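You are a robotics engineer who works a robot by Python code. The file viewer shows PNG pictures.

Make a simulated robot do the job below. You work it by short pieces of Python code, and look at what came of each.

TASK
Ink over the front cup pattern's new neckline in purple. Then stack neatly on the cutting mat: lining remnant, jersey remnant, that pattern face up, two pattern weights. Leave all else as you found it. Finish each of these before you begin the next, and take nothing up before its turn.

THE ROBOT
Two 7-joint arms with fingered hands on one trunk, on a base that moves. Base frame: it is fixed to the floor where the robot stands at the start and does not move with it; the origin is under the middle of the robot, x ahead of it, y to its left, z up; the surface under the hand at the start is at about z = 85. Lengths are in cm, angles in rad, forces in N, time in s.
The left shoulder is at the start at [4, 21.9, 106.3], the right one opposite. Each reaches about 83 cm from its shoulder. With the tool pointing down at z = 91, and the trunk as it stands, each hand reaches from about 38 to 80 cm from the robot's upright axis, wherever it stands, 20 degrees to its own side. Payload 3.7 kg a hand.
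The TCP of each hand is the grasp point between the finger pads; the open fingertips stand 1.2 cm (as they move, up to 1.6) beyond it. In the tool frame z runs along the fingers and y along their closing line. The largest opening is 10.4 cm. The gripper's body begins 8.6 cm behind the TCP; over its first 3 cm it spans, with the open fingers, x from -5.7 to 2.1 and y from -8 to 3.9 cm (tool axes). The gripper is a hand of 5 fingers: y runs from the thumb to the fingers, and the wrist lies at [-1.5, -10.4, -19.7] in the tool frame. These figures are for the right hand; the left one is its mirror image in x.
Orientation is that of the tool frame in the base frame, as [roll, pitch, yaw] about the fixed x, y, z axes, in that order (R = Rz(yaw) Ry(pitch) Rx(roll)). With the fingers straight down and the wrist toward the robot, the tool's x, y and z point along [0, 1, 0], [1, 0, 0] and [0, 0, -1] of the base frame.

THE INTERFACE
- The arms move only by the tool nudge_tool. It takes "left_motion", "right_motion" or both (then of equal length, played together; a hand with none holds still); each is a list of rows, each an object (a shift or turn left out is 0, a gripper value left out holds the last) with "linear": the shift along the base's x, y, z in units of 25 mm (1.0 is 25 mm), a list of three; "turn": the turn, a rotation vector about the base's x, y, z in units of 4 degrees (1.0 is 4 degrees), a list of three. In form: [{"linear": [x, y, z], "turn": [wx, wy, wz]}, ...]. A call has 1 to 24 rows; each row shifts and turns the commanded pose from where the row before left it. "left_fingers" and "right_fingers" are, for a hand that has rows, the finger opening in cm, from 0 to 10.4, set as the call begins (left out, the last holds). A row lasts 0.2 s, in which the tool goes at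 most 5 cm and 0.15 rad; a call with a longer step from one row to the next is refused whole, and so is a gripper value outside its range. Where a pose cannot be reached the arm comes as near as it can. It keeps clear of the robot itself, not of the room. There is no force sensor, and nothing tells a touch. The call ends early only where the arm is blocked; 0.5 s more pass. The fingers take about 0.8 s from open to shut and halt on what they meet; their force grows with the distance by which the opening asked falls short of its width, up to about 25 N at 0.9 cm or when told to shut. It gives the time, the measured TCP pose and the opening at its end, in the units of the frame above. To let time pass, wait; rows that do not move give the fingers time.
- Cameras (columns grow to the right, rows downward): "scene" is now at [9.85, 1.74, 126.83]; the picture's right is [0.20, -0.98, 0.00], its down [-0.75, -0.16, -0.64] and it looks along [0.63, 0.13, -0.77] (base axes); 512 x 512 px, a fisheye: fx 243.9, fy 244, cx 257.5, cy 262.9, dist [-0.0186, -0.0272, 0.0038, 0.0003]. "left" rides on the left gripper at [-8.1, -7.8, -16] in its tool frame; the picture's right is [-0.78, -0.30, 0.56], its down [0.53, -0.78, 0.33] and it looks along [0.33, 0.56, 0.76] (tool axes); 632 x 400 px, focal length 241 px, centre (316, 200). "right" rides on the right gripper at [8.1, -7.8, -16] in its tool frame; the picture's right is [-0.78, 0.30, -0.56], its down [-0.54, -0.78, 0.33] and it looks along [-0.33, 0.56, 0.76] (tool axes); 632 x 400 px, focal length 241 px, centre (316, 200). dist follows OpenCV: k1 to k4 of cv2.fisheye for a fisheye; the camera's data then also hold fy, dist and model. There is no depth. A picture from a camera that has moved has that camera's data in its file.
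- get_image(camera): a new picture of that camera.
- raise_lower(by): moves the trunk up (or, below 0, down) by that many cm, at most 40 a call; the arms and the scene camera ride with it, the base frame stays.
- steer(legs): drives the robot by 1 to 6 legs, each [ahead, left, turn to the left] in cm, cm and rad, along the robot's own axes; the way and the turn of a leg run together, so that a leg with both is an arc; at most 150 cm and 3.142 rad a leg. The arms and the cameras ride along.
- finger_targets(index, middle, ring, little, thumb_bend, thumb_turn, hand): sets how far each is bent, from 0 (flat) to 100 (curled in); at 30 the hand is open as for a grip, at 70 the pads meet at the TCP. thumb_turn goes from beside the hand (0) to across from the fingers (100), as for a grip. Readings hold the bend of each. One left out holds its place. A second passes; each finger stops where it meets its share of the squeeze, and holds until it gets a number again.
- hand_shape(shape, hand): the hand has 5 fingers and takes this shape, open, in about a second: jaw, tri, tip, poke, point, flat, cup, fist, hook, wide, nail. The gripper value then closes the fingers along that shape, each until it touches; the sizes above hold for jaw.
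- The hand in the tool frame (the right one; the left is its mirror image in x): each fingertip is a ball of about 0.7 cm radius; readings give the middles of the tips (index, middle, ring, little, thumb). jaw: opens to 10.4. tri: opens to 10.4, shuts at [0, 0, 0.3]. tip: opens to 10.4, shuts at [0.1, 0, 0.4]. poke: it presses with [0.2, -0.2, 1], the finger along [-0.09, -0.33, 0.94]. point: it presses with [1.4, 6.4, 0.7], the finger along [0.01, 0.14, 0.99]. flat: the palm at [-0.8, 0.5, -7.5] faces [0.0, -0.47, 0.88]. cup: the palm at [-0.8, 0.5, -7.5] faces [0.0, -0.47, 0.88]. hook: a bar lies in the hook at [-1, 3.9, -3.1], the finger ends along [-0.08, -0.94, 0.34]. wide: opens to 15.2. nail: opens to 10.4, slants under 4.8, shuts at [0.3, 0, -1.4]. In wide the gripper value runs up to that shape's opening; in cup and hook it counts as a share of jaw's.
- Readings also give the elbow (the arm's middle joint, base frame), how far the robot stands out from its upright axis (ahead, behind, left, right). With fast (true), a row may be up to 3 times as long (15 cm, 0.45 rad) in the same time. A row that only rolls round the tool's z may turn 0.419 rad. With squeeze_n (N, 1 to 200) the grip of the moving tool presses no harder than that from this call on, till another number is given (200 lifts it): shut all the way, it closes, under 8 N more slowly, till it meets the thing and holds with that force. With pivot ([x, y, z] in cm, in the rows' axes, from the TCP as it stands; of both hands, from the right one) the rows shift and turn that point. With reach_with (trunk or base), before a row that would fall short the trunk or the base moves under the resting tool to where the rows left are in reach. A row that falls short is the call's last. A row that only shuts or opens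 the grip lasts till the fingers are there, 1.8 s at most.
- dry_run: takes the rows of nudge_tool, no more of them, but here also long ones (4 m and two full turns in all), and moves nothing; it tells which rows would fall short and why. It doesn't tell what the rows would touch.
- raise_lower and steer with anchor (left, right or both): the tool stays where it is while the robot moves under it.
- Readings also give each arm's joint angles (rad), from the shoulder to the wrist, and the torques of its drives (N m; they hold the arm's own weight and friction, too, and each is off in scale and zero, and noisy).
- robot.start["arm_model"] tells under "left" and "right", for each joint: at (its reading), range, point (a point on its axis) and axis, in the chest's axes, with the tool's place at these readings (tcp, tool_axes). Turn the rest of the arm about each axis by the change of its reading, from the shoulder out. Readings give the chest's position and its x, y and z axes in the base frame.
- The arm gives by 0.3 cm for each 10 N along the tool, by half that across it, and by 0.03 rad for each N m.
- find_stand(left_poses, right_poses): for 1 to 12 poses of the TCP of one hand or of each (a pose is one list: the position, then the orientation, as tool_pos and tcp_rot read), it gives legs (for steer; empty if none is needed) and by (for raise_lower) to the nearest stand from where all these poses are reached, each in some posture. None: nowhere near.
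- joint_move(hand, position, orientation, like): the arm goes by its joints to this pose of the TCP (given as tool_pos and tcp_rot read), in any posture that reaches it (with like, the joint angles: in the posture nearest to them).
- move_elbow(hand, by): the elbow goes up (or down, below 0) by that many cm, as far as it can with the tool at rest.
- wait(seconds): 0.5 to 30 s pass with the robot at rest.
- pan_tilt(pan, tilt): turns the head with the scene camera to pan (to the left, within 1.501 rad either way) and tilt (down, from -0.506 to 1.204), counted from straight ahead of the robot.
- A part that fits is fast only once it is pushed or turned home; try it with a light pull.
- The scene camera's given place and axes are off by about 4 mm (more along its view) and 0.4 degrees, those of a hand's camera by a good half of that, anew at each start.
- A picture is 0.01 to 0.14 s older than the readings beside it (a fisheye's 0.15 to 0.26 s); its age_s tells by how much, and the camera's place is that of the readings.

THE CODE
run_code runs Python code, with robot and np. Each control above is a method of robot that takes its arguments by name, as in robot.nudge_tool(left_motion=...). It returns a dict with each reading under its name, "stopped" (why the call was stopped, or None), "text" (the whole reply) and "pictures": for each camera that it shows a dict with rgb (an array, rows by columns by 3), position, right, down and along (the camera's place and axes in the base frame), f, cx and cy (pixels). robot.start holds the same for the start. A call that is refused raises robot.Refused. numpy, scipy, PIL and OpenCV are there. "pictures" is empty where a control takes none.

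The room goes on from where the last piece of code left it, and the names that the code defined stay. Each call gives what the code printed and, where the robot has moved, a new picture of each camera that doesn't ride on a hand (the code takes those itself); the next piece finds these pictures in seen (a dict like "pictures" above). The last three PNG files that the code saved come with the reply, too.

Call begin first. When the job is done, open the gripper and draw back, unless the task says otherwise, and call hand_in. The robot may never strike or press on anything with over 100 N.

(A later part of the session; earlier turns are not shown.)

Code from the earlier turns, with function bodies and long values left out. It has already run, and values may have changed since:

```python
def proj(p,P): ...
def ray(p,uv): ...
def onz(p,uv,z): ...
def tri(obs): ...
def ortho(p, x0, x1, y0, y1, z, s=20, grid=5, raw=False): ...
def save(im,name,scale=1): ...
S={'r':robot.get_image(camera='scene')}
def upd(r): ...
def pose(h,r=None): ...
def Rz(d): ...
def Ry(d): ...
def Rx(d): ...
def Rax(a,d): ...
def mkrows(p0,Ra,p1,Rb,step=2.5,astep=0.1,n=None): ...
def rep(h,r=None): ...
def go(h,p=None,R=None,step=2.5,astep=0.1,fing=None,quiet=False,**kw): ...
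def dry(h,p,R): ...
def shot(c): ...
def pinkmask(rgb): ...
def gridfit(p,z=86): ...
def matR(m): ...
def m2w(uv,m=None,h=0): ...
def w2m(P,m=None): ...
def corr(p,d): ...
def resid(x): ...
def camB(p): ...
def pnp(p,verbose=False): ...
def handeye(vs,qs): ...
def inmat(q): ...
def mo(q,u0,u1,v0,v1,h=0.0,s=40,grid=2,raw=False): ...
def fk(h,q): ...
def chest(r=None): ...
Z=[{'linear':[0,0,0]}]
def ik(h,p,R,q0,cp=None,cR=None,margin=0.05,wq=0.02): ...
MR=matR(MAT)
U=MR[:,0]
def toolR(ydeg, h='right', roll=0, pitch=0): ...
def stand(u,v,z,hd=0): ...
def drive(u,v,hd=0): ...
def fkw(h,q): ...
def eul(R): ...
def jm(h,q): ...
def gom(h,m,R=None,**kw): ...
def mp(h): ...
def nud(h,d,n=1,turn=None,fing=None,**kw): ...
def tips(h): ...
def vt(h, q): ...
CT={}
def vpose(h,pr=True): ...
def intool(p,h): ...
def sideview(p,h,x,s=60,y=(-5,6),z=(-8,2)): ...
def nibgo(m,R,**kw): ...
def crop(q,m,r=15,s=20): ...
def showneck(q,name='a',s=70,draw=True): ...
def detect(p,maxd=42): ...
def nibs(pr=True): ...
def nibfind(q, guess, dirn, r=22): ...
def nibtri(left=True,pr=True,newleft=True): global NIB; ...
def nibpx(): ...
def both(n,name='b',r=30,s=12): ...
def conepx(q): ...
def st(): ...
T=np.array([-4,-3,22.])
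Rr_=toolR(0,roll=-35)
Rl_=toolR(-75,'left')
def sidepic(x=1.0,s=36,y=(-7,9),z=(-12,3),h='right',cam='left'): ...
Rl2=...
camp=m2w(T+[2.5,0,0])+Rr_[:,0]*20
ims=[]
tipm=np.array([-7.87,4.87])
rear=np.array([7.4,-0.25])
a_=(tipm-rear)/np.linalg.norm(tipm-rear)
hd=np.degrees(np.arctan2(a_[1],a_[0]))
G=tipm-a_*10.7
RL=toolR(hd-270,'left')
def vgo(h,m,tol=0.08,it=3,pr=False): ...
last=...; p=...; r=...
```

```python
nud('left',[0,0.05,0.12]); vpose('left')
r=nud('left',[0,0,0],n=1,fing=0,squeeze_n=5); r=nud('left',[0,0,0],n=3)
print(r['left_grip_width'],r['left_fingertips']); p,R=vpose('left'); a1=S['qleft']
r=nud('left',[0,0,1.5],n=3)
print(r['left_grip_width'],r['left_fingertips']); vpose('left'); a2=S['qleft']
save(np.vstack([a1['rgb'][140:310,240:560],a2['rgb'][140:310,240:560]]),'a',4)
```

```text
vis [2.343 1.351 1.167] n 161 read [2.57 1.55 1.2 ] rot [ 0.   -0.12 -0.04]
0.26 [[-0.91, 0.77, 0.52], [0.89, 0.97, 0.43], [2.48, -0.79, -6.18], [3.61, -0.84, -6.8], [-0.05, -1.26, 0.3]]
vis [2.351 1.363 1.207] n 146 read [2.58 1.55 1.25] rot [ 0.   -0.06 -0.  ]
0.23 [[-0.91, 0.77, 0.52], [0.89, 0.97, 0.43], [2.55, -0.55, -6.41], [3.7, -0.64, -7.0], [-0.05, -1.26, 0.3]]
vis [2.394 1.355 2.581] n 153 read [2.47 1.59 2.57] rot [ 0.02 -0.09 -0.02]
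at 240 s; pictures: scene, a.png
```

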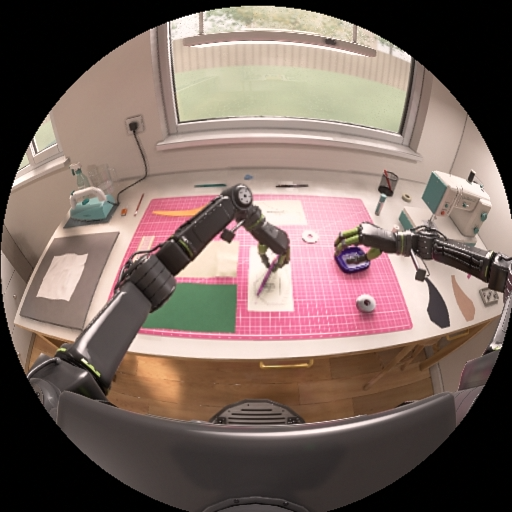

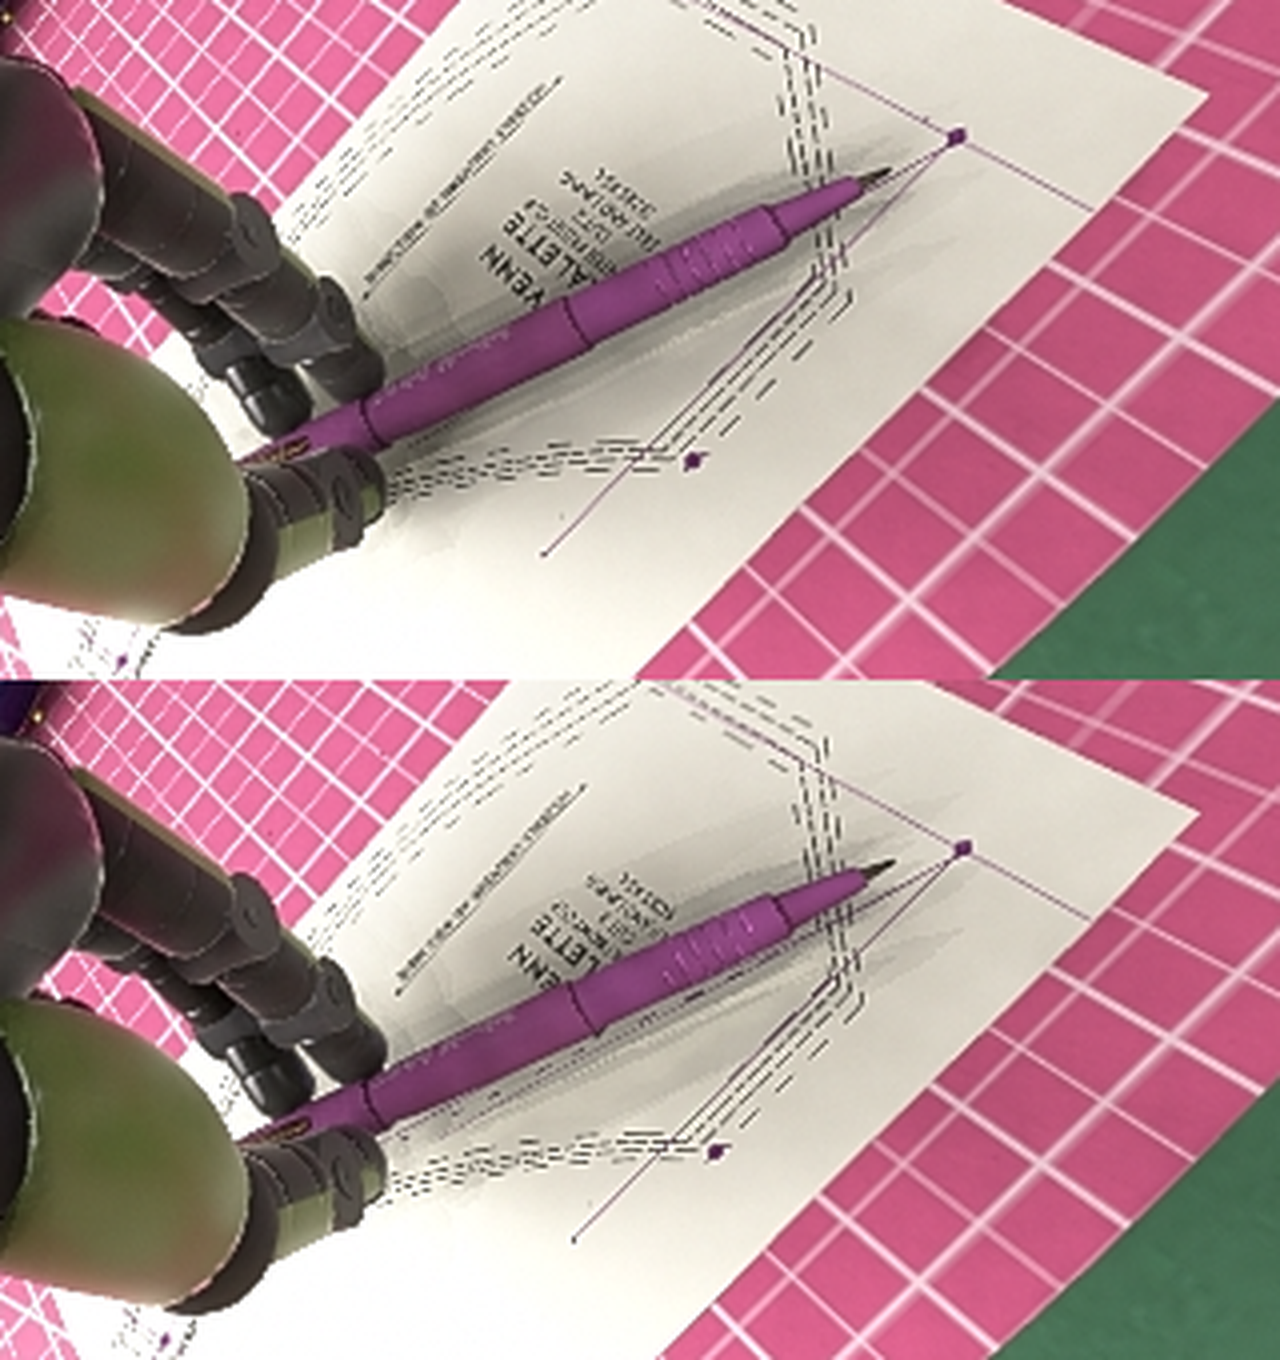

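```python
RLh=toolR(hd-270,'left',pitch=52); RRh=toolR(hd-90,'right',pitch=45)
PL=np.array([4.0,-2,7.5]); A3=np.r_[a_,0]
PR=PL+A3*5.7+MR.T@RLh[:,2]*0.6
for h,p,R in [('left',PL,RLh),('right',PR,RRh)]:
    q,e,pts=ik(h,m2w(p),R,np.array(S['r'][h+'_joint angles'])); print(h,np.round(q,2),round(e,2),np.round(w2m(pts[3])),np.round(w2m(pts[5])))
gom('left',[3,0,7.5],toolR(hd-270,'left',pitch=20),step=1,astep=0.06)
gom('left',PL,RLh,step=1,astep=0.06)
pre=PR-MR.T@RRh[:,2]*4.5
gom('right',pre,RRh,step=1.5,fing=2.6)
vpose('left'); vpose('right')
save(np.vstack([S['qleft']['rgb'],S['qright']['rgb']]),'a',2)
print(S['r']['left_grip_width'],S['r']['left_fingertips'])
```

```text
left [ 1.05 -0.13 -0.12  0.3   1.54 -1.63 -1.82] 2.65 [-19.  23.  21.] [ 9. 19. 13.]
right [ 1.31  0.84 -1.91  1.58  0.48  0.55  0.74] 0.0 [-25. -38.  29.] [ -7. -21.  14.]
left [58.83, 14.97, 92.97] [2.797, -0.004, -0.531] w 0.23 q [1.148, -0.012, -0.778, 0.614, 1.676, -1.504, -1.487] elb [43.71, 44.95, 108.74] stop None
  err [0.17 0.11 0.03] 0.35
left [58.61, 13.95, 93.03] [2.554, -0.001, -0.534] w 0.23 q [1.26, -0.154, -0.63, 0.087, 1.785, -1.6, -1.834] elb [43.37, 40.82, 112.18] stop None
  err [-0.62  1.25  0.09] 18.33
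right [52.69, 12.47, 95.92] [2.359, -0.002, 2.611] w 2.39 q [1.415, 0.967, -1.937, 1.679, 0.394, 0.564, 0.869] elb [20.19, -18.59, 116.61] stop None
  err [0.23 0.05 0.17] 0.2
vis [ 3.023 -1.193  7.633] n 105 read [ 3.12 -0.91  7.58] rot [-0.02 -0.03  0.1 ]
vis [-2.51  -3.516 10.537] n 106 read [-2.35 -3.56 10.49] rot [ 0.04 -0.07 -0.02]
0.23 [[-0.91, 0.77, 0.52], [0.89, 0.97, 0.43], [2.55, -0.55, -6.41], [3.7, -0.64, -7.0], [-0.05, -1.26, 0.3]]
at 246 s; pictures: scene, a.png
```

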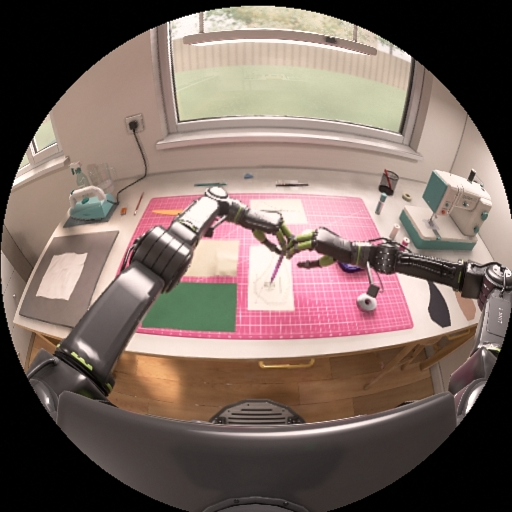

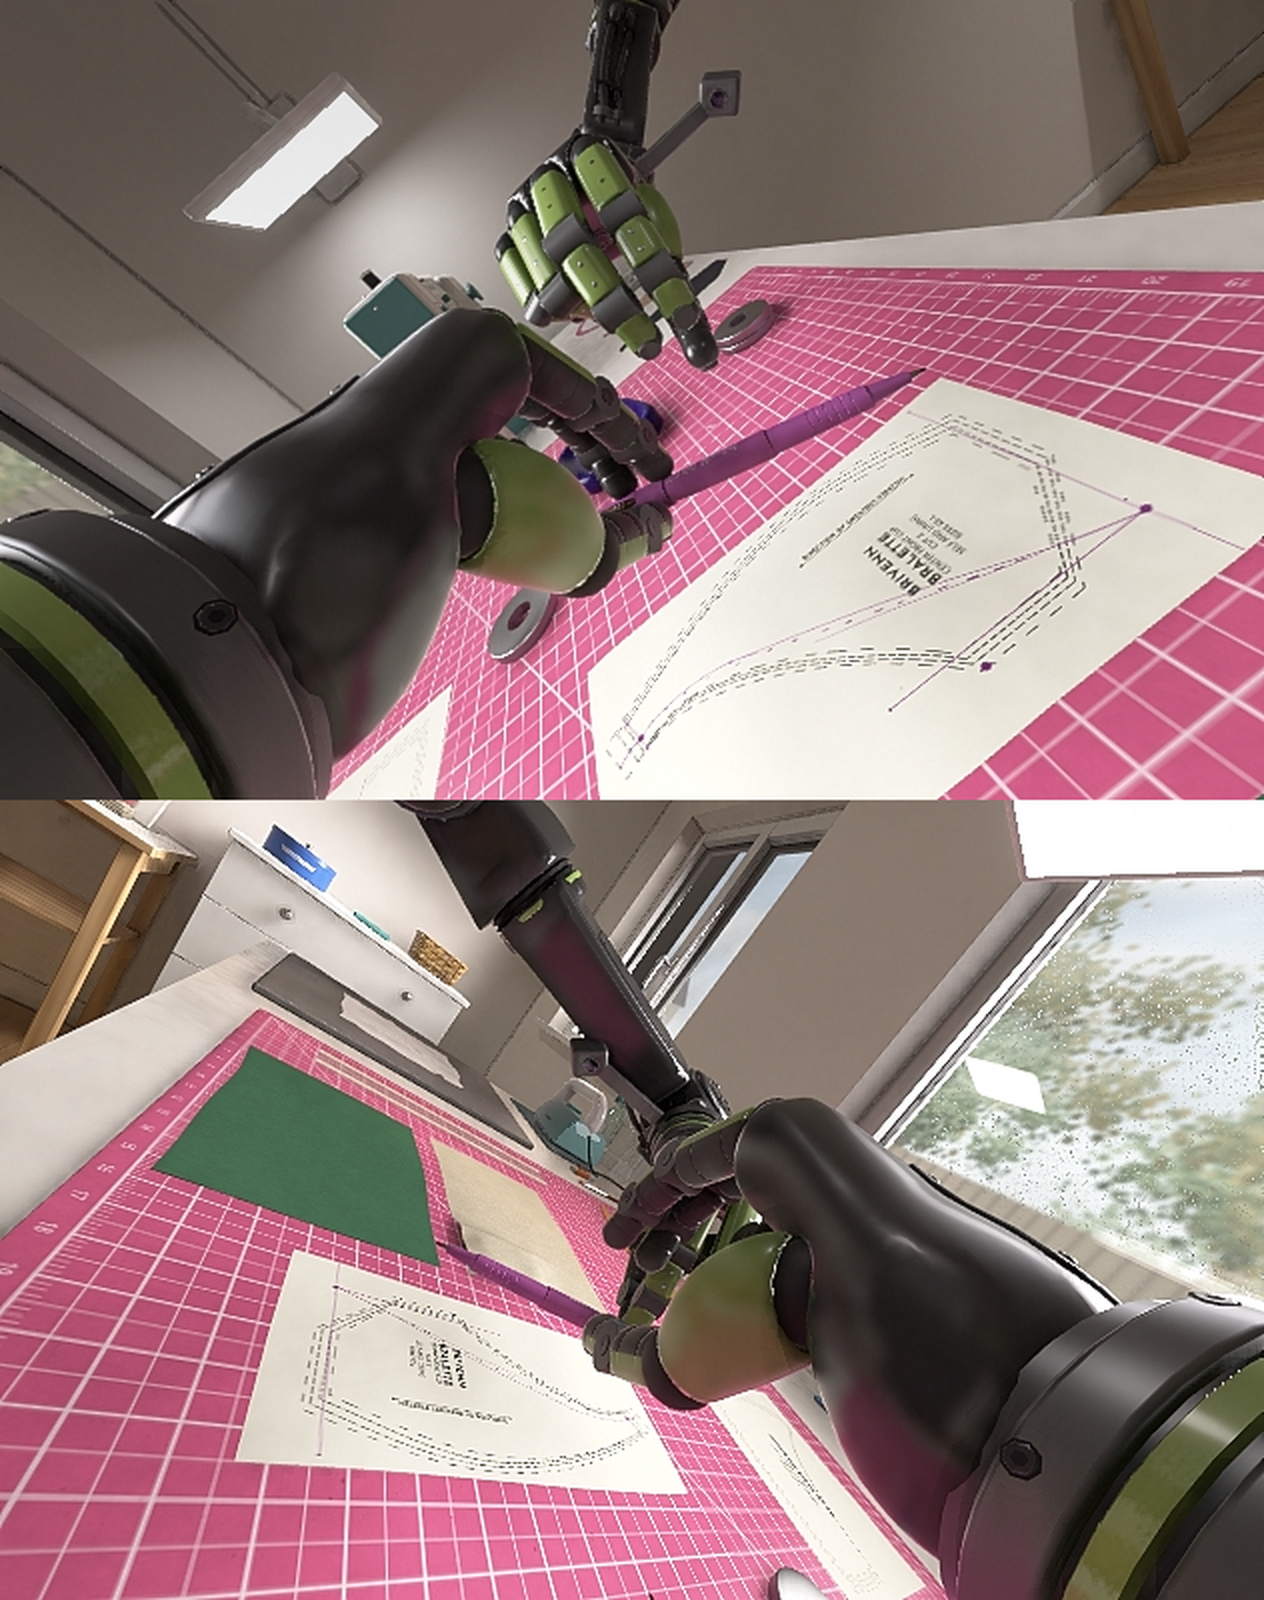

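```python
RLh=toolR(hd-270,'left',pitch=48); PL=np.array([0.,2,7.5])
q,e,pts=ik('left',m2w(PL),RLh,np.array(S['r']['left_joint angles'])); print(np.round(q,2),round(e,2),np.round(w2m(pts[3])),np.round(w2m(pts[5])))
gom('left',PL,RLh,step=0.7,astep=0.05)
pl,Rl=vpose('left')
PR=pl+Rl@[-5.7,-0.4,0.7]; pre=PR-MR.T@RRh[:,2]*3.5
gom('right',pre,RRh,step=1.5)
vpose('left'); vpose('right')
nibL=pl+Rl@[-10.7,-0.7,0.8]; ringL=pl+Rl@[-5.4,-0.4,0.7]
ims=[];
for m in (nibL,ringL):
    row=[]
    for k in ('qleft','qright'):
        im,o=crop(S[k],m,r=25,s=14); row.append(im); print(k,o)
    ims.append(np.hstack(row))
save(np.vstack(ims),'a')
```

```text
[ 0.98  0.03 -0.52  0.53  1.92 -1.65 -1.71] 0.0 [-20.  28.  18.] [ 8. 22. 13.]
left [56.18, 17.56, 92.91] [2.299, 0.006, -0.524] w 0.23 q [0.967, 0.052, -0.586, 0.569, 1.988, -1.623, -1.691] elb [41.58, 47.83, 103.31] stop None
  err [ 0.05  0.13 -0.03] 0.56
vis [-0.196  1.883  7.511] n 74 read [0.02 2.14 7.47] rot [-0.01 -0.06  0.06]
right [49.7, 17.82, 94.62] [2.355, 0.003, 2.622] w 2.39 q [1.278, 0.956, -1.827, 1.838, 0.452, 0.391, 0.716] elb [19.92, -18.18, 113.9] stop None
  err [ 0.1  -0.03 -0.06] 0.62
vis [-0.192  1.87   7.549] n 75 read [0.02 2.14 7.5 ] rot [ 0.06  0.02 -0.04]
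vis [-6.564  1.147  9.237] n 57 read [-6.38  1.06  9.19] rot [-0.03 -0.15 -0.16]
qleft (431, 153)
qright (215, 198)
qleft (358, 191)
qright (269, 226)
at 249 s; pictures: scene, a.png
```

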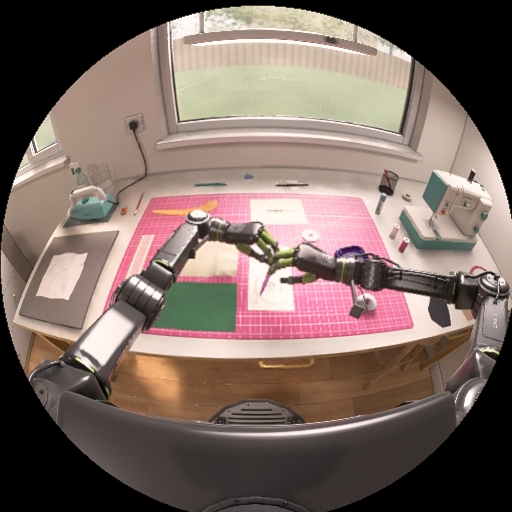

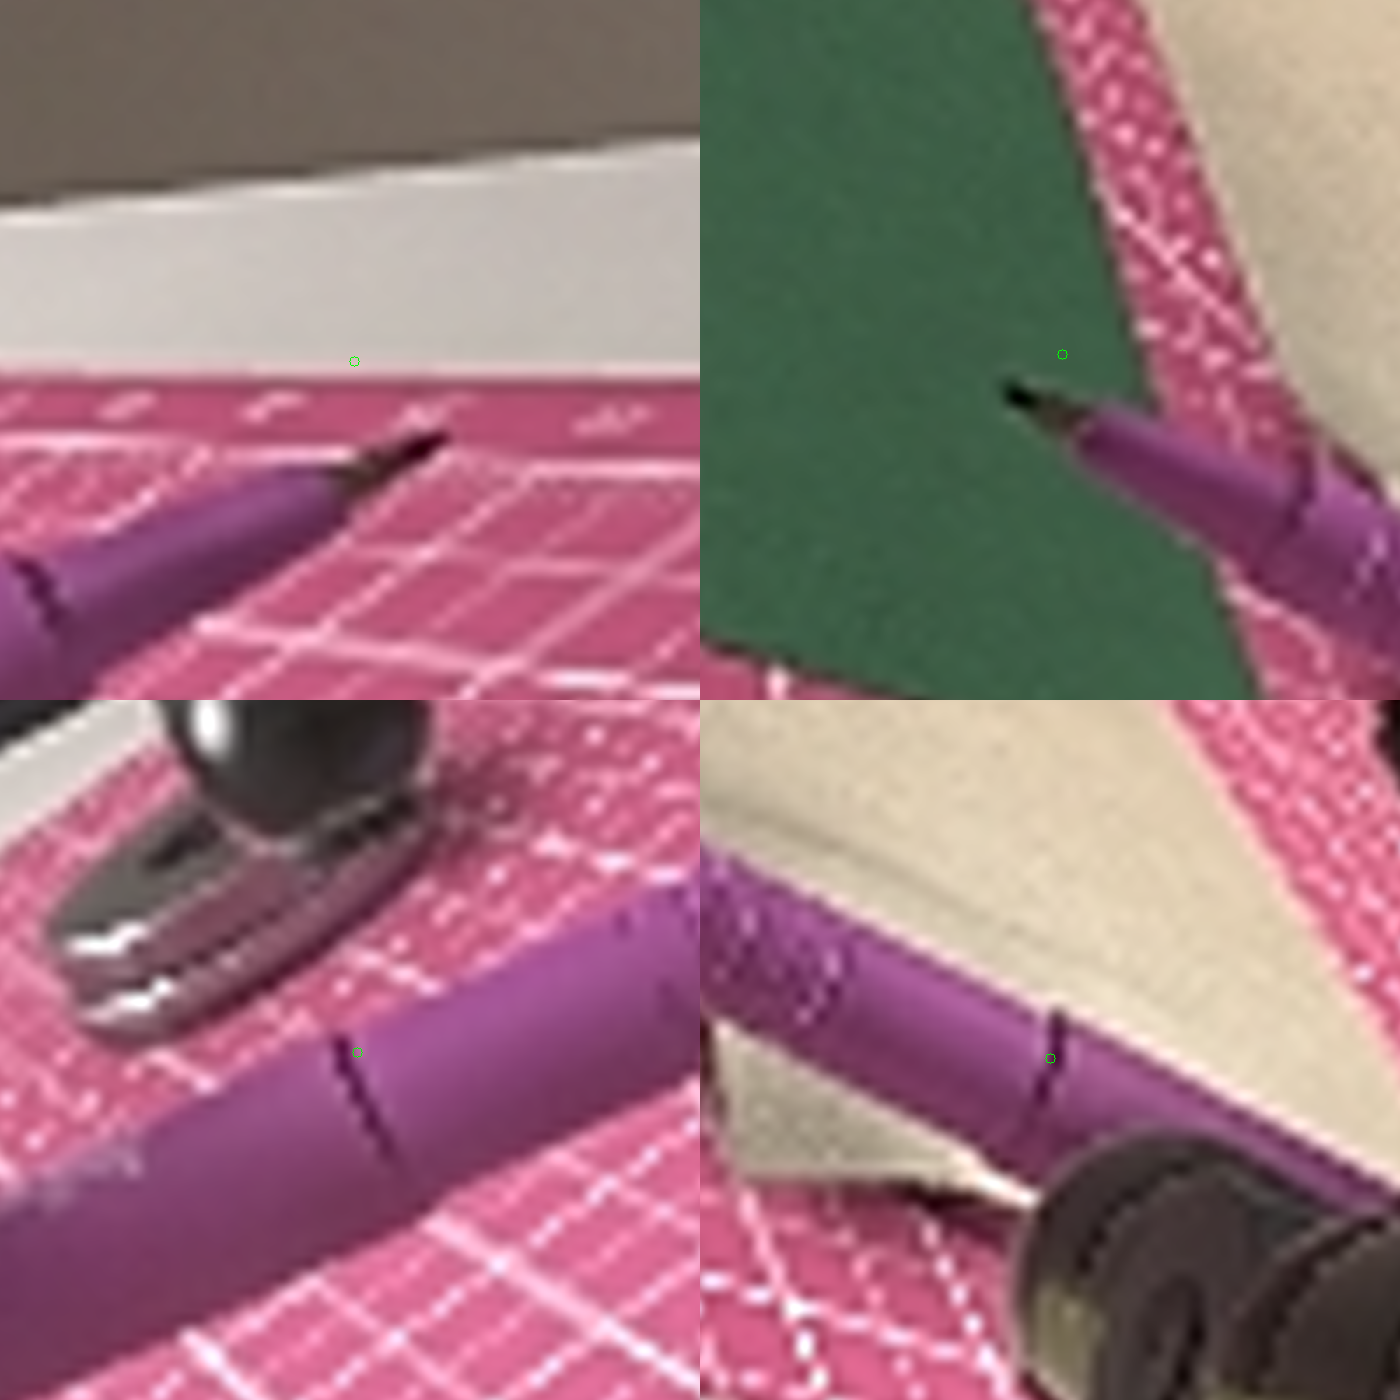

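```python
ql,qr=inmat(S['qleft']),inmat(S['qright'])
Xn,e1=tri([(ql,np.array([462.5,183.5])),(qr,np.array([236.1,225.1]))]); Xr,e2=tri([(ql,np.array([384.5,220.7])),(qr,np.array([291.7,253.]))])
pl,Rl=vt('left',S['qleft']); pr_,Rr2=vt('right',S['qright'])
print(Xn,e1,Xr,e2,np.linalg.norm(Xn-Xr)); print('in left tool',Rl.T@(Xn-pl),Rl.T@(Xr-pl)); print('in right',Rr2.T@(Xn-pr_),Rr2.T@(Xr-pr_))
ax=(Xn-Xr)/np.linalg.norm(Xn-Xr); print(ax, Rl.T@(Xn-ax*10.7-pl))
zt=Rr2[:,2]-ax*(Rr2[:,2]@ax); zt/=np.linalg.norm(zt); Rm=np.array([ax,np.cross(zt,ax),zt]).T
Ptar=Xn-ax*5.1-Rm@[0,-0.06,0.03]
Rcmd=MR@Rm@(Rr2.T@(MR.T@pose('right')[1]))
go('right',pose('right')[0]+MR@(Ptar-zt*1.6-pr_),Rcmd,step=0.5,astep=0.03)
p,R=vpose('right'); print(R.T@(Xn-p),R.T@(Xr-p))
```

```text
[-10.48117172   5.32552798   6.05770325] [array([ 0.2, -0.1]), array([0.1, 0.1])] [-5.27293616  3.49898188  6.45398433] [array([0.3, 0. ]), array([ 0.2, -0. ])] 5.533446211069218
in left tool [-10.84622245  -1.20063158   0.97364726] [-5.33008455 -0.8113919   0.77429314]
in right [ 5.03882673 -0.28718216  4.17568104] [-0.48121109 -0.1109213   3.83342154]
[-0.94122819  0.33009196 -0.0716156 ] [-0.17969144 -0.44796058  0.58815709]
right [50.34, 19.14, 92.87] [2.351, 0.066, 2.599] w 2.39 q [1.157, 0.918, -1.728, 1.824, 0.468, 0.335, 0.583] elb [20.14, -17.18, 111.37] stop None
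  err [-0.09 -0.03 -0.12] 0.25
vis [-6.149  2.515  7.507] n 51 read [-6.02  2.49  7.44] rot [ 0.01 -0.18 -0.08]
[5.10663989 0.07092344 1.63842394] [-0.42678208  0.08424142  1.62889234]
at 251 s; pictures: scene
```

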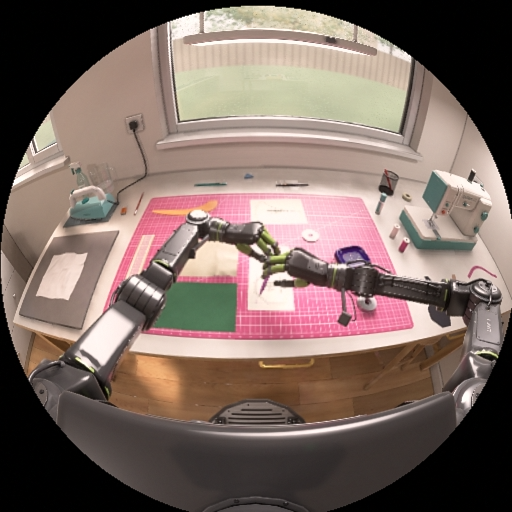

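```python
p,R=vgo('right',Ptar,tol=0.06,it=3); print(R.T@(Xn-p),R.T@(Xr-p))
vpose('left')
ims=[];
for m in (Xn,Xr):
    row=[]
    for k in ('qleft','qright'):
        im,o=crop(S[k],m,r=25 if m is Xn else 50,s=14 if m is Xn else 7); row.append(im); print(k,o)
    ims.append(np.hstack(row))
save(np.vstack(ims),'a')
print(S['r']['right_fingertips'])
```

```text
vis [-5.69   3.632  6.553] n 49 read [-5.57  3.63  6.57] rot [-0.02 -0.22 -0.09]
[ 5.10391088 -0.10119123  0.10647106] [-0.42950093 -0.08280924  0.09992431]
vis [-0.184  1.873  7.543] n 72 read [0.03 2.14 7.5 ] rot [ 0.05  0.03 -0.04]
qleft (438, 158)
qright (229, 183)
qleft (335, 171)
qright (264, 195)
[[0.83, 2.03, 0.48], [-0.93, 2.06, 0.38], [-2.55, -0.76, -5.5], [-3.59, -0.82, -6.19], [0.01, -2.14, 0.24]]
at 254 s; pictures: scene, a.png
```

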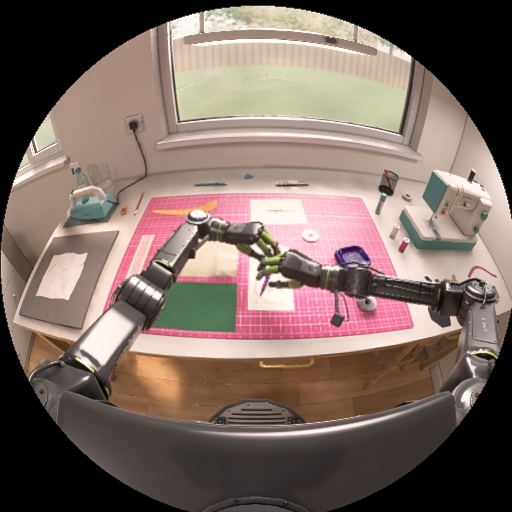

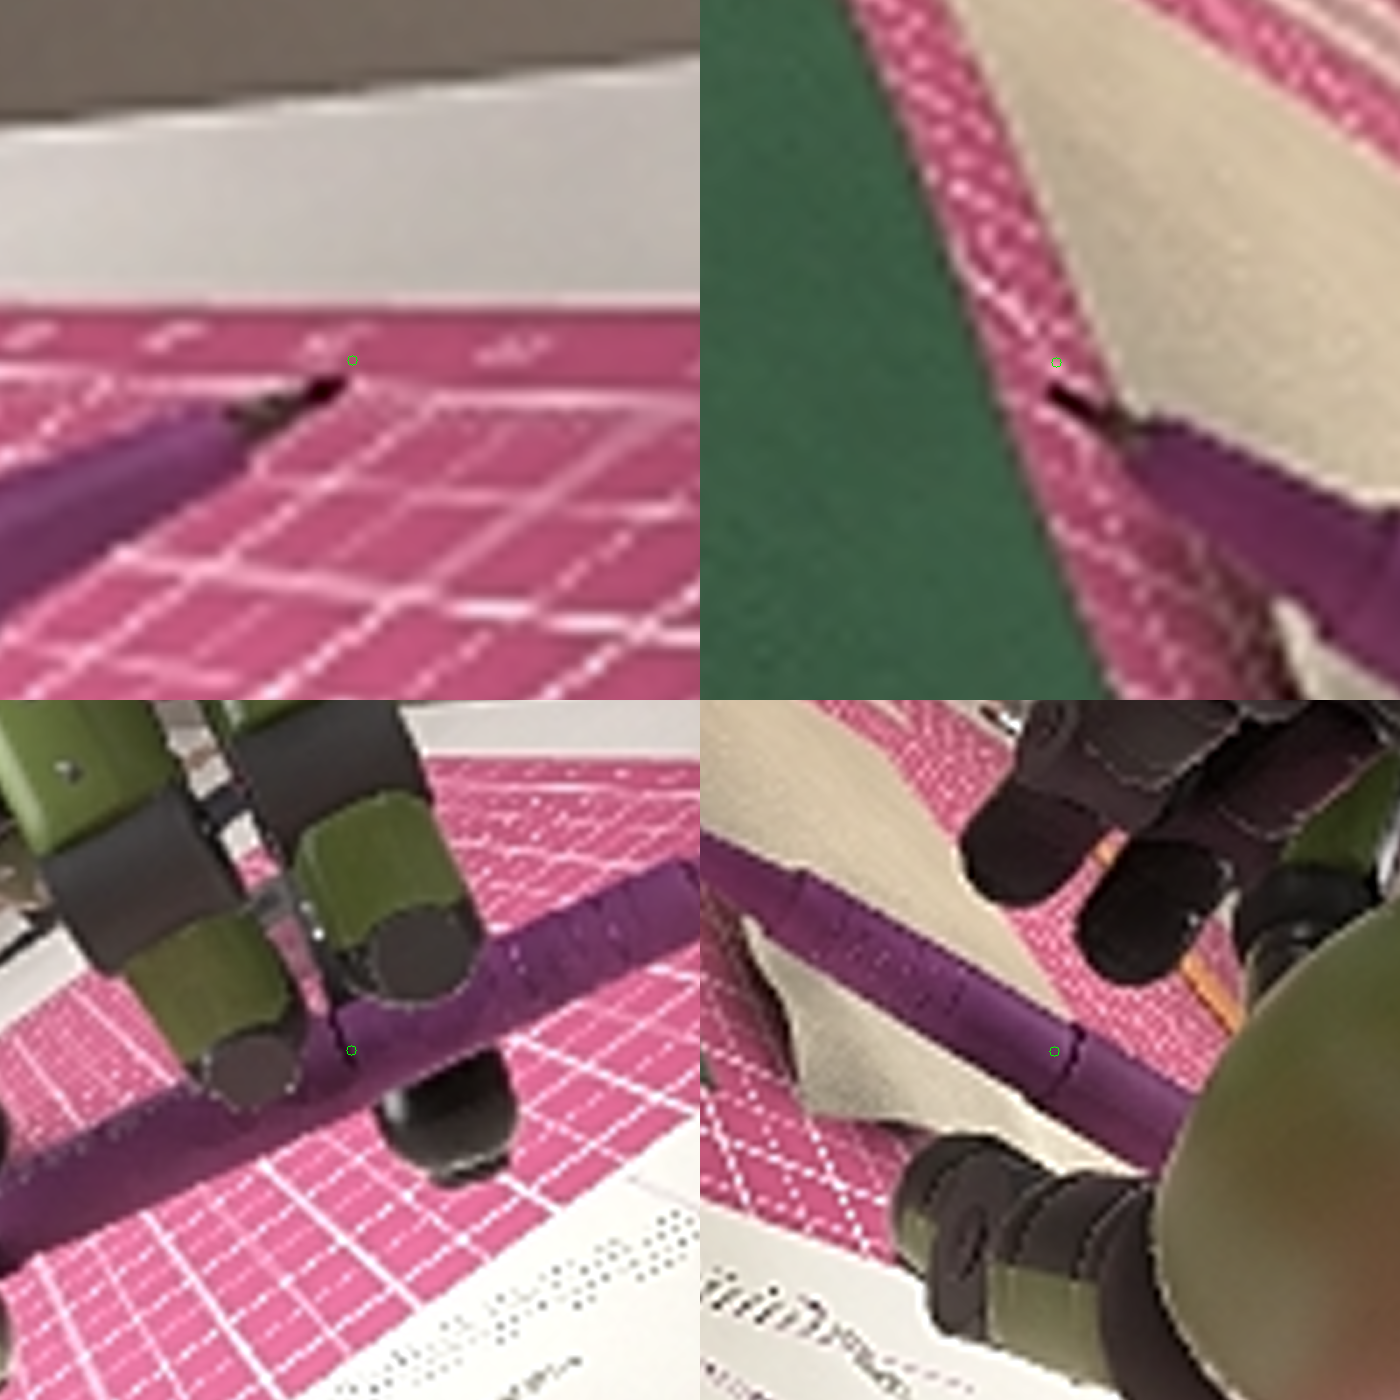

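```python
nud('right',R@[0,-0.08,0.13],n=1); p,R=vpose('right'); print(R.T@(Xr-[0,0,0.08]-p))
r=nud('right',[0,0,0],n=1,fing=0,squeeze_n=7); r=nud('right',[0,0,0],n=2)
print(r['right_grip_width'],[r['right_fingertips'][k] for k in (0,1,4)],r['left_grip_width'])
a1=shot('right'); b1=shot('left')
save(np.hstack([a1['rgb'][170:330,210:400],b1['rgb'][150:310,300:490]]),'a',4.5)
```

```text
vis [-5.704  3.639  6.442] n 49 read [-5.56  3.53  6.44] rot [ 0.   -0.17 -0.11]
[-0.44720165 -0.06289769  0.07683485]
0.26 [[0.92, 0.7, 0.52], [-0.77, 1.02, 0.4], [0.01, -1.18, 0.2]] 0.11
at 256 s; pictures: scene, a.png
```

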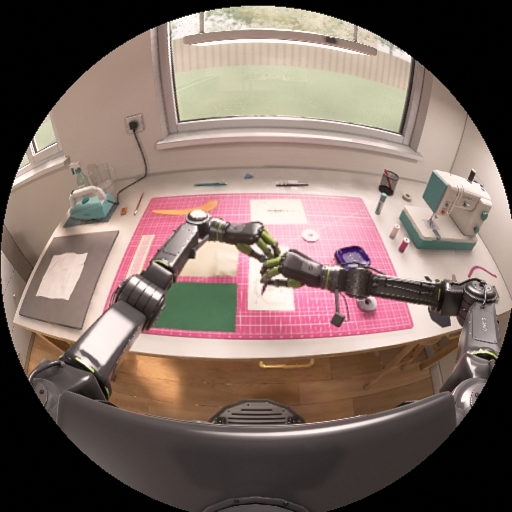

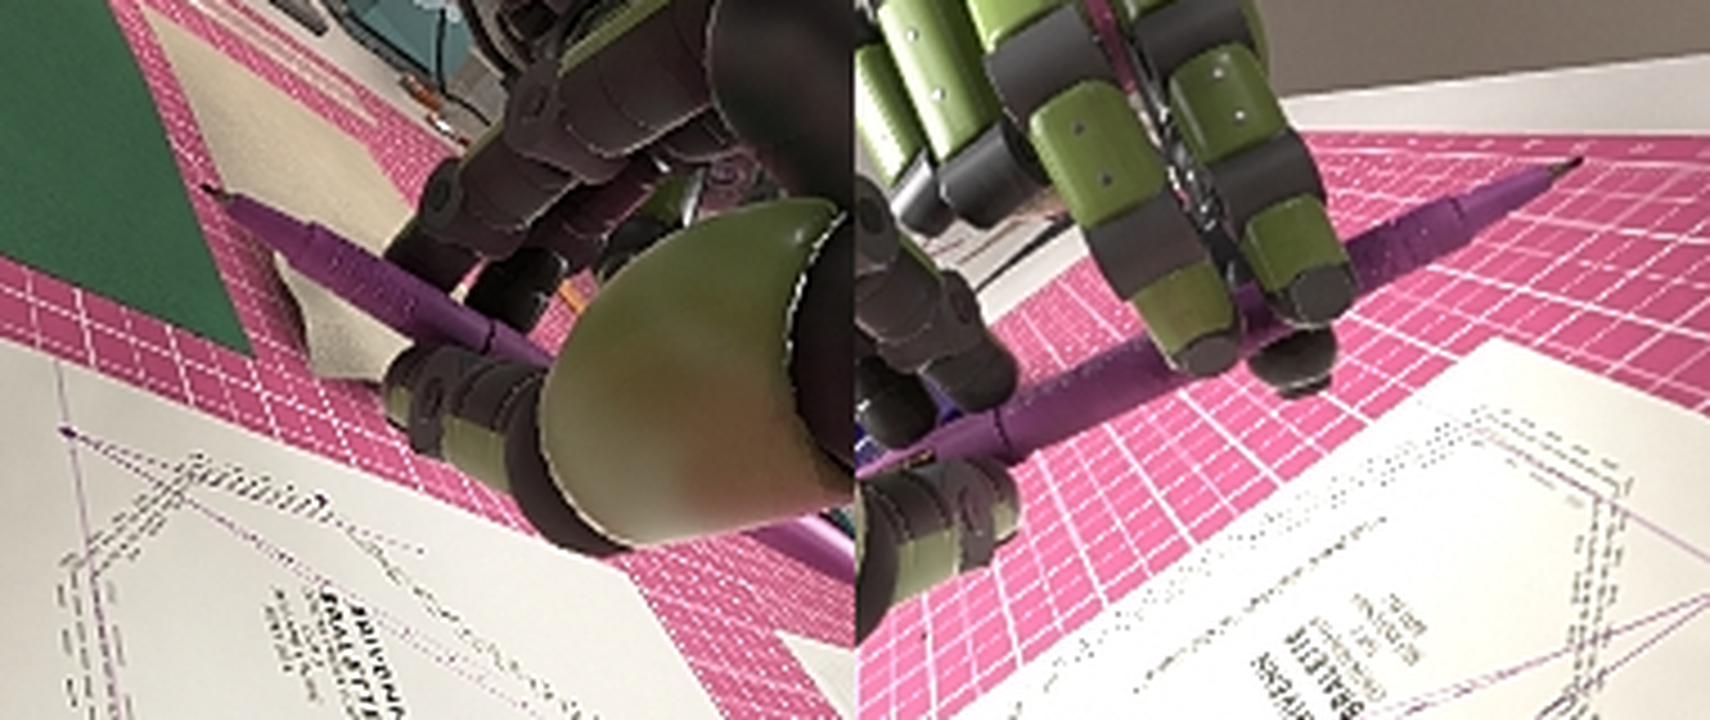

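```python
qa,qb=pnp(a1),pnp(b1); p,R=vt('right',qa); pl,Rl=vt('left',qb)
Xn2,e=tri([(inmat(qb),np.array([461.1,185.1])),(inmat(qa),np.array([255.1,211.1]))]); print(Xn2,e,R.T@(Xn2-p),Rl.T@(Xn2-pl))
Xc=pl+Rl@[0,-0.35,0.65]; print('cap in right',R.T@(Xc-p))
print(S['r']['left_fingertips'],S['r']['right_bend'])
t=intool(a1,'right')
for z in [-0.3,0,0.3]: print(z,onz(t,np.array([318,244.4]),z))
```

```text
[-10.46705865   5.03776974   5.91043193] [array([-0.2,  0.1]), array([-0.1, -0.1])] [ 4.98711264 -0.31520103 -0.05766964] [-10.74720676  -1.1253177    1.28071639]
cap in right [-5.80281011 -0.03480703 -0.07556085]
[[-0.86, 0.65, 0.5], [0.91, 0.75, 0.45], [2.55, -0.55, -6.41], [3.7, -0.64, -7.0], [-0.05, -1.27, 0.41]] [68.0, 68.0, 100.0, 100.0, 68.0, 100.0]
-0.3 [-0.52820778 -0.07689233 -0.3       ]
0 [-0.69010293  0.07450073  0.        ]
0.3 [-0.85199809  0.22589379  0.3       ]
at 256 s; pictures: none, as the robot has not moved
```

```python
nud('left',[0,0,0],n=3,fing=2.6)
nud('left',-Rl[:,2]*3,n=4)
def snap(): return shot('right')['rgb'][190:290,235:385]
ims=[snap()]
for sq in [7,11,15,20,20]:
    r=nud('right',[0,0,0],n=4,fing=0,squeeze_n=sq); r=upd(robot.wait(seconds=1.5))
    print(sq,r['right_grip_width'],[r['right_fingertips'][k] for k in (0,1,4)]); ims.append(snap())
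save(np.vstack([np.hstack(ims[:3]),np.hstack(ims[3:])]),'a',4)
```

```text
7 0.42 [[0.88, 0.73, 0.44], [-0.91, 0.92, 0.32], [-0.04, -1.22, 0.22]]
11 0.42 [[0.88, 0.73, 0.44], [-0.91, 0.92, 0.32], [0.08, -1.07, 0.26]]
15 0.33 [[0.88, 0.73, 0.44], [-0.79, 0.97, 0.38], [0.13, -0.97, 0.3]]
20 0.24 [[0.9, 0.45, 0.39], [-0.97, 0.76, 0.38], [0.02, -0.97, 0.14]]
20 0.0 [[1.0, 0.15, 0.44], [-0.83, 0.33, 0.2], [0.01, -0.04, -0.04]]
at 271 s; pictures: scene, a.png
```

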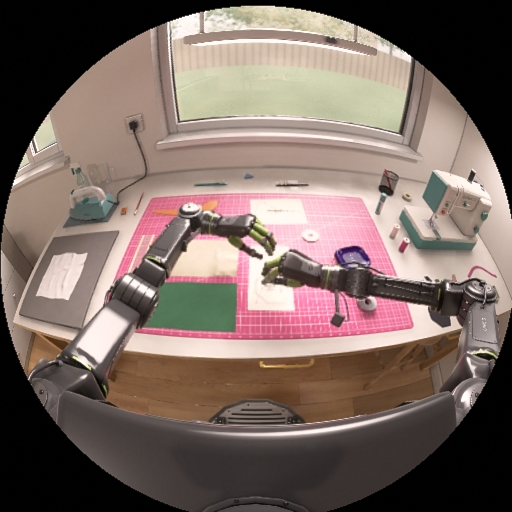

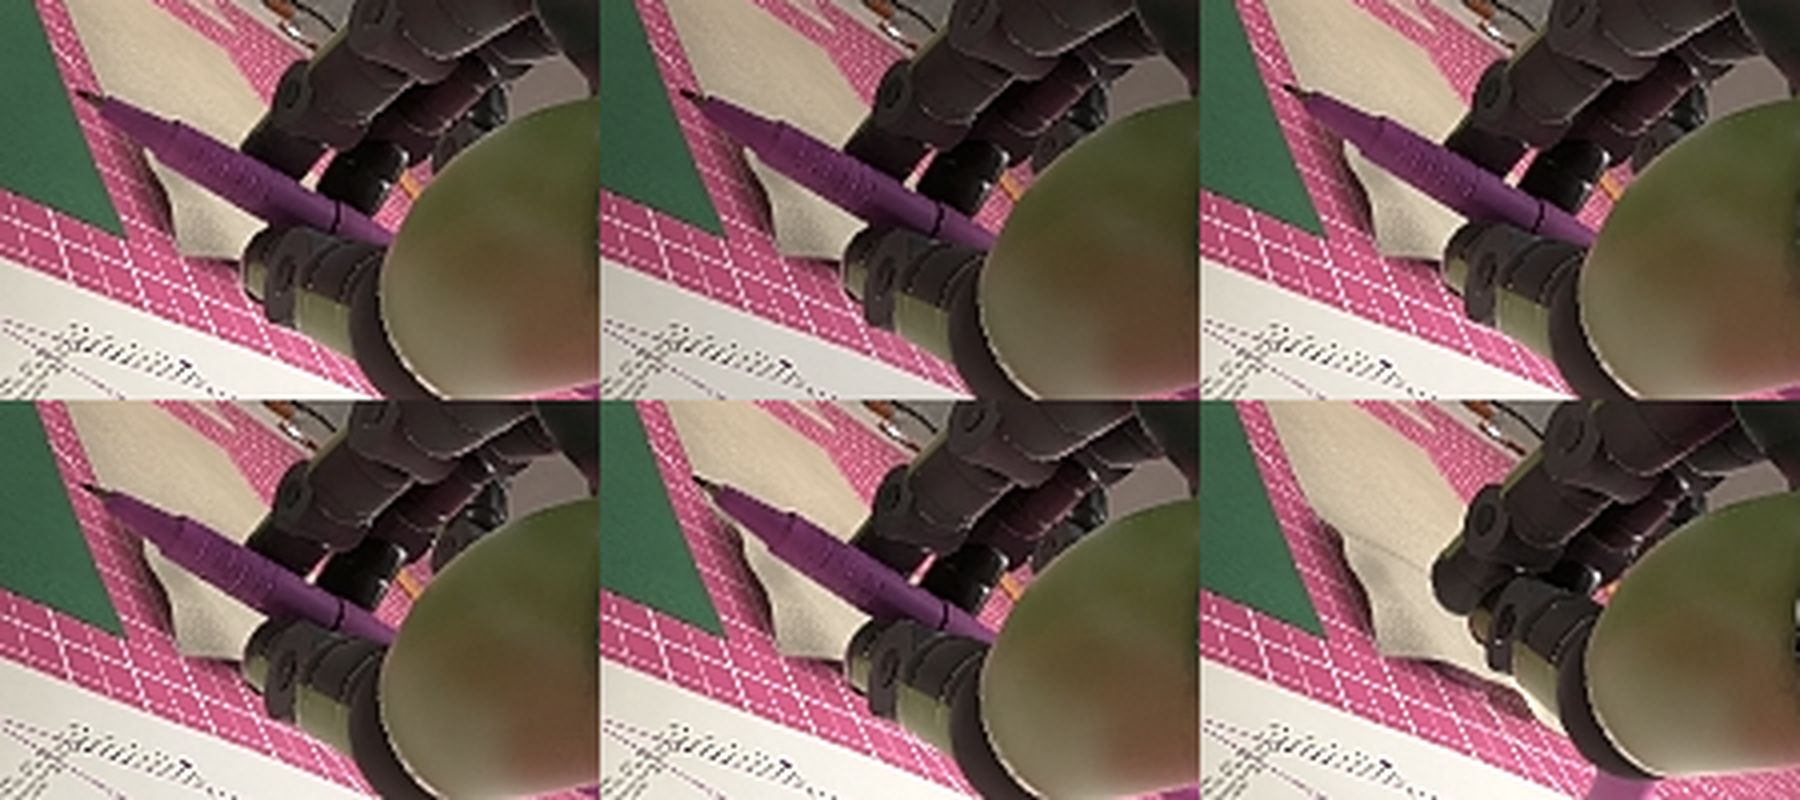

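```python
vpose('right'); vpose('left')
save(np.vstack([S['qleft']['rgb'],S['qright']['rgb']]),'a',2)
```

```text
vis [-5.699  3.668  6.435] n 51 read [-5.55  3.56  6.43] rot [-0.03 -0.22 -0.18]
vis [0.317 3.788 9.607] n 73 read [0.57 4.1  9.51] rot [ 0.05  0.03 -0.04]
at 271 s; pictures: a.png
```

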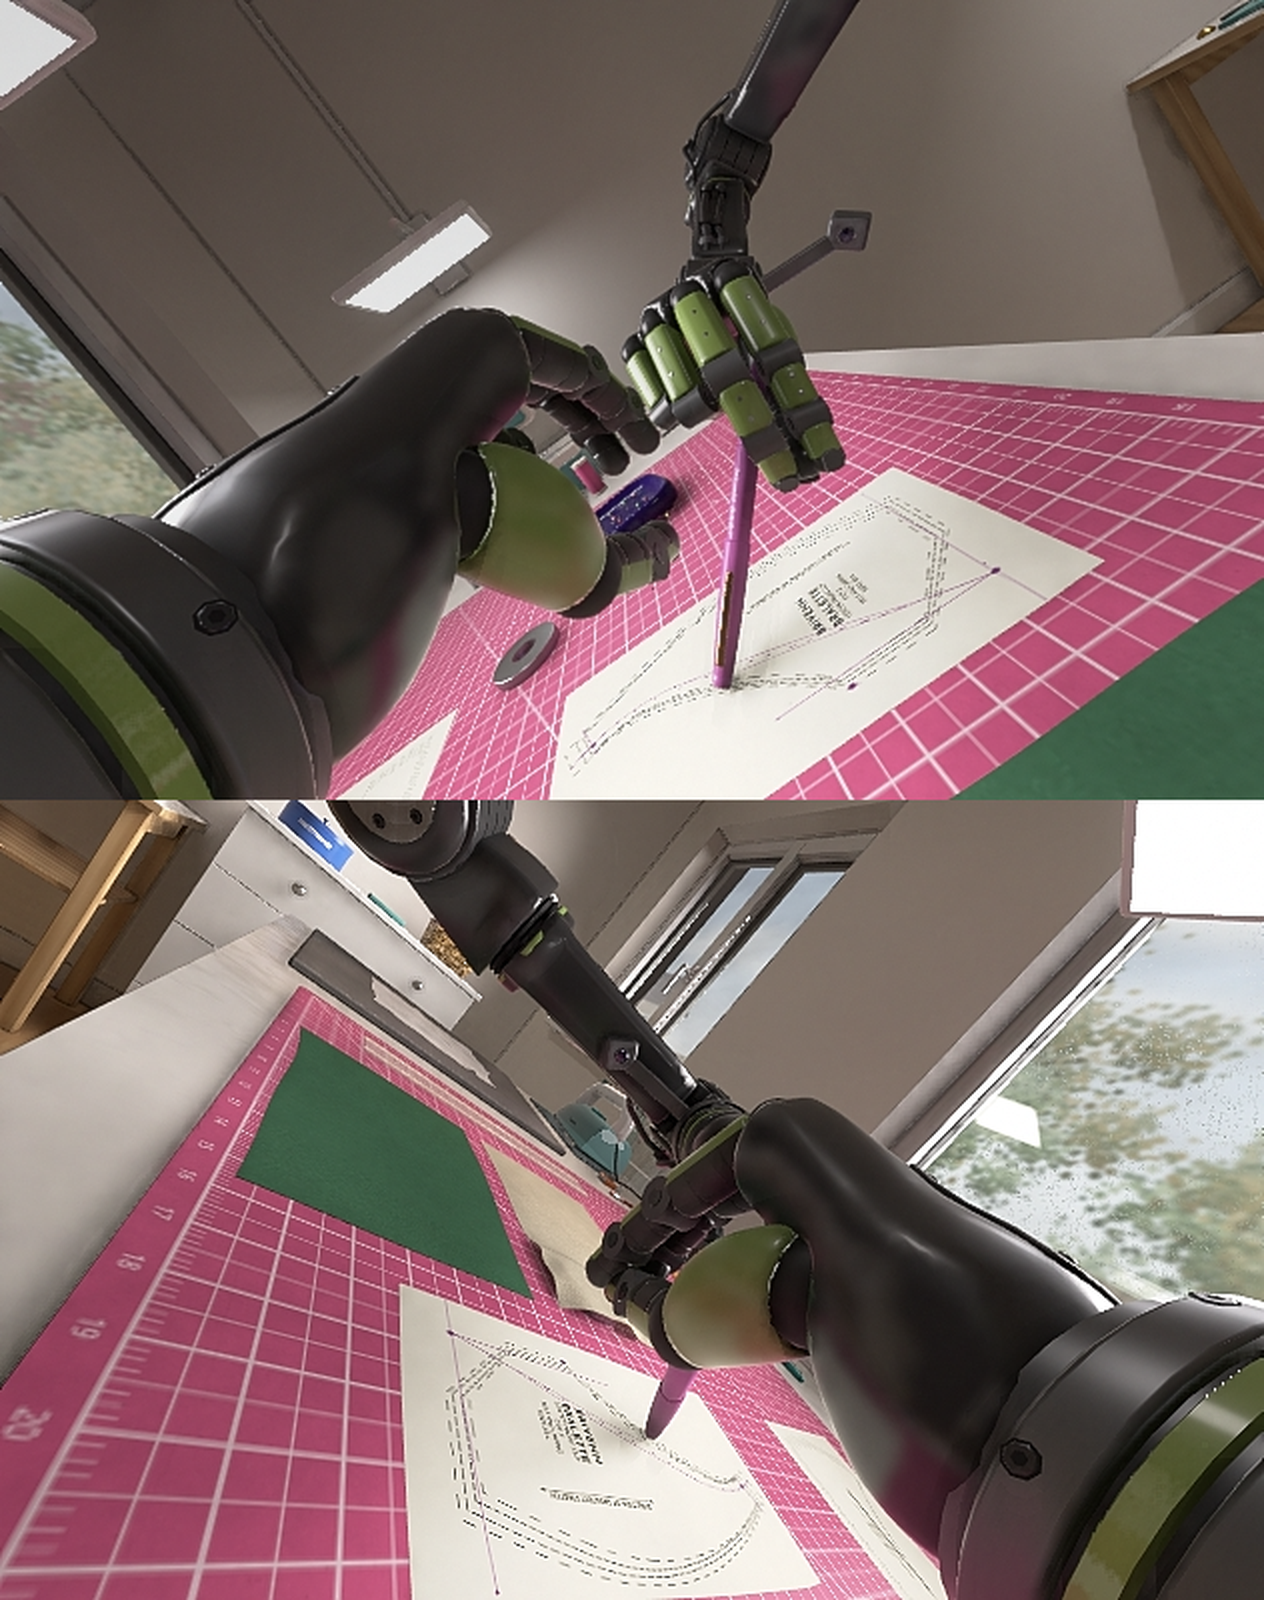

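```python
ql,qr=inmat(S['qleft']),inmat(S['qright'])
def line2(qa,A1,A2,qb,B1,B2):
    n1=np.cross(ray(qa,A1),ray(qa,A2)); n2=np.cross(ray(qb,B1),ray(qb,B2)); n1/=np.linalg.norm(n1); n2/=np.linalg.norm(n2)
    d=np.cross(n1,n2); print('plane angle',np.degrees(np.arcsin(np.linalg.norm(d)))); d/=np.linalg.norm(d)
    X,e=tri([(qa,np.array(A1)),(qb,np.array(B1))]); return X,d,e
Xc,d,e=line2(ql,[360.8,343.3],[372.8,222.3],qr,[325.8,318.5],[341.3,284.7]); d*=np.sign(d[2]); print(Xc,d,e)
p,R=vt('right',S['qright']); pl,Rl=vt('left',S['qleft'])
for s in [0,4,8,10,12,16]: print(s,np.round(Xc+d*s,2),np.round(R.T@(Xc+d*s-p),2))
save(np.hstack([S['qleft']['rgb'][130:360,300:450],S['qright']['rgb'][130:360,270:420]]),'a',5.5)
```

```text
plane angle 33.88300556376892
[2.6741772  3.01136325 0.0942166 ] [-0.68282586 -0.25641771  0.68410438] [array([-0.3, -0.2]), array([-0.3,  0. ])]
0 [2.67 3.01 0.09] [-7.66 -3.38  6.37]
4 [-0.06  1.99  2.83] [-5.62 -2.64  3.01]
8 [-2.79  0.96  5.57] [-3.58 -1.91 -0.35]
10 [-4.15  0.45  6.94] [-2.55 -1.54 -2.02]
12 [-5.52 -0.07  8.3 ] [-1.53 -1.18 -3.7 ]
16 [-8.25 -1.09 11.04] [ 0.51 -0.44 -7.06]
at 271 s; pictures: a.png
```

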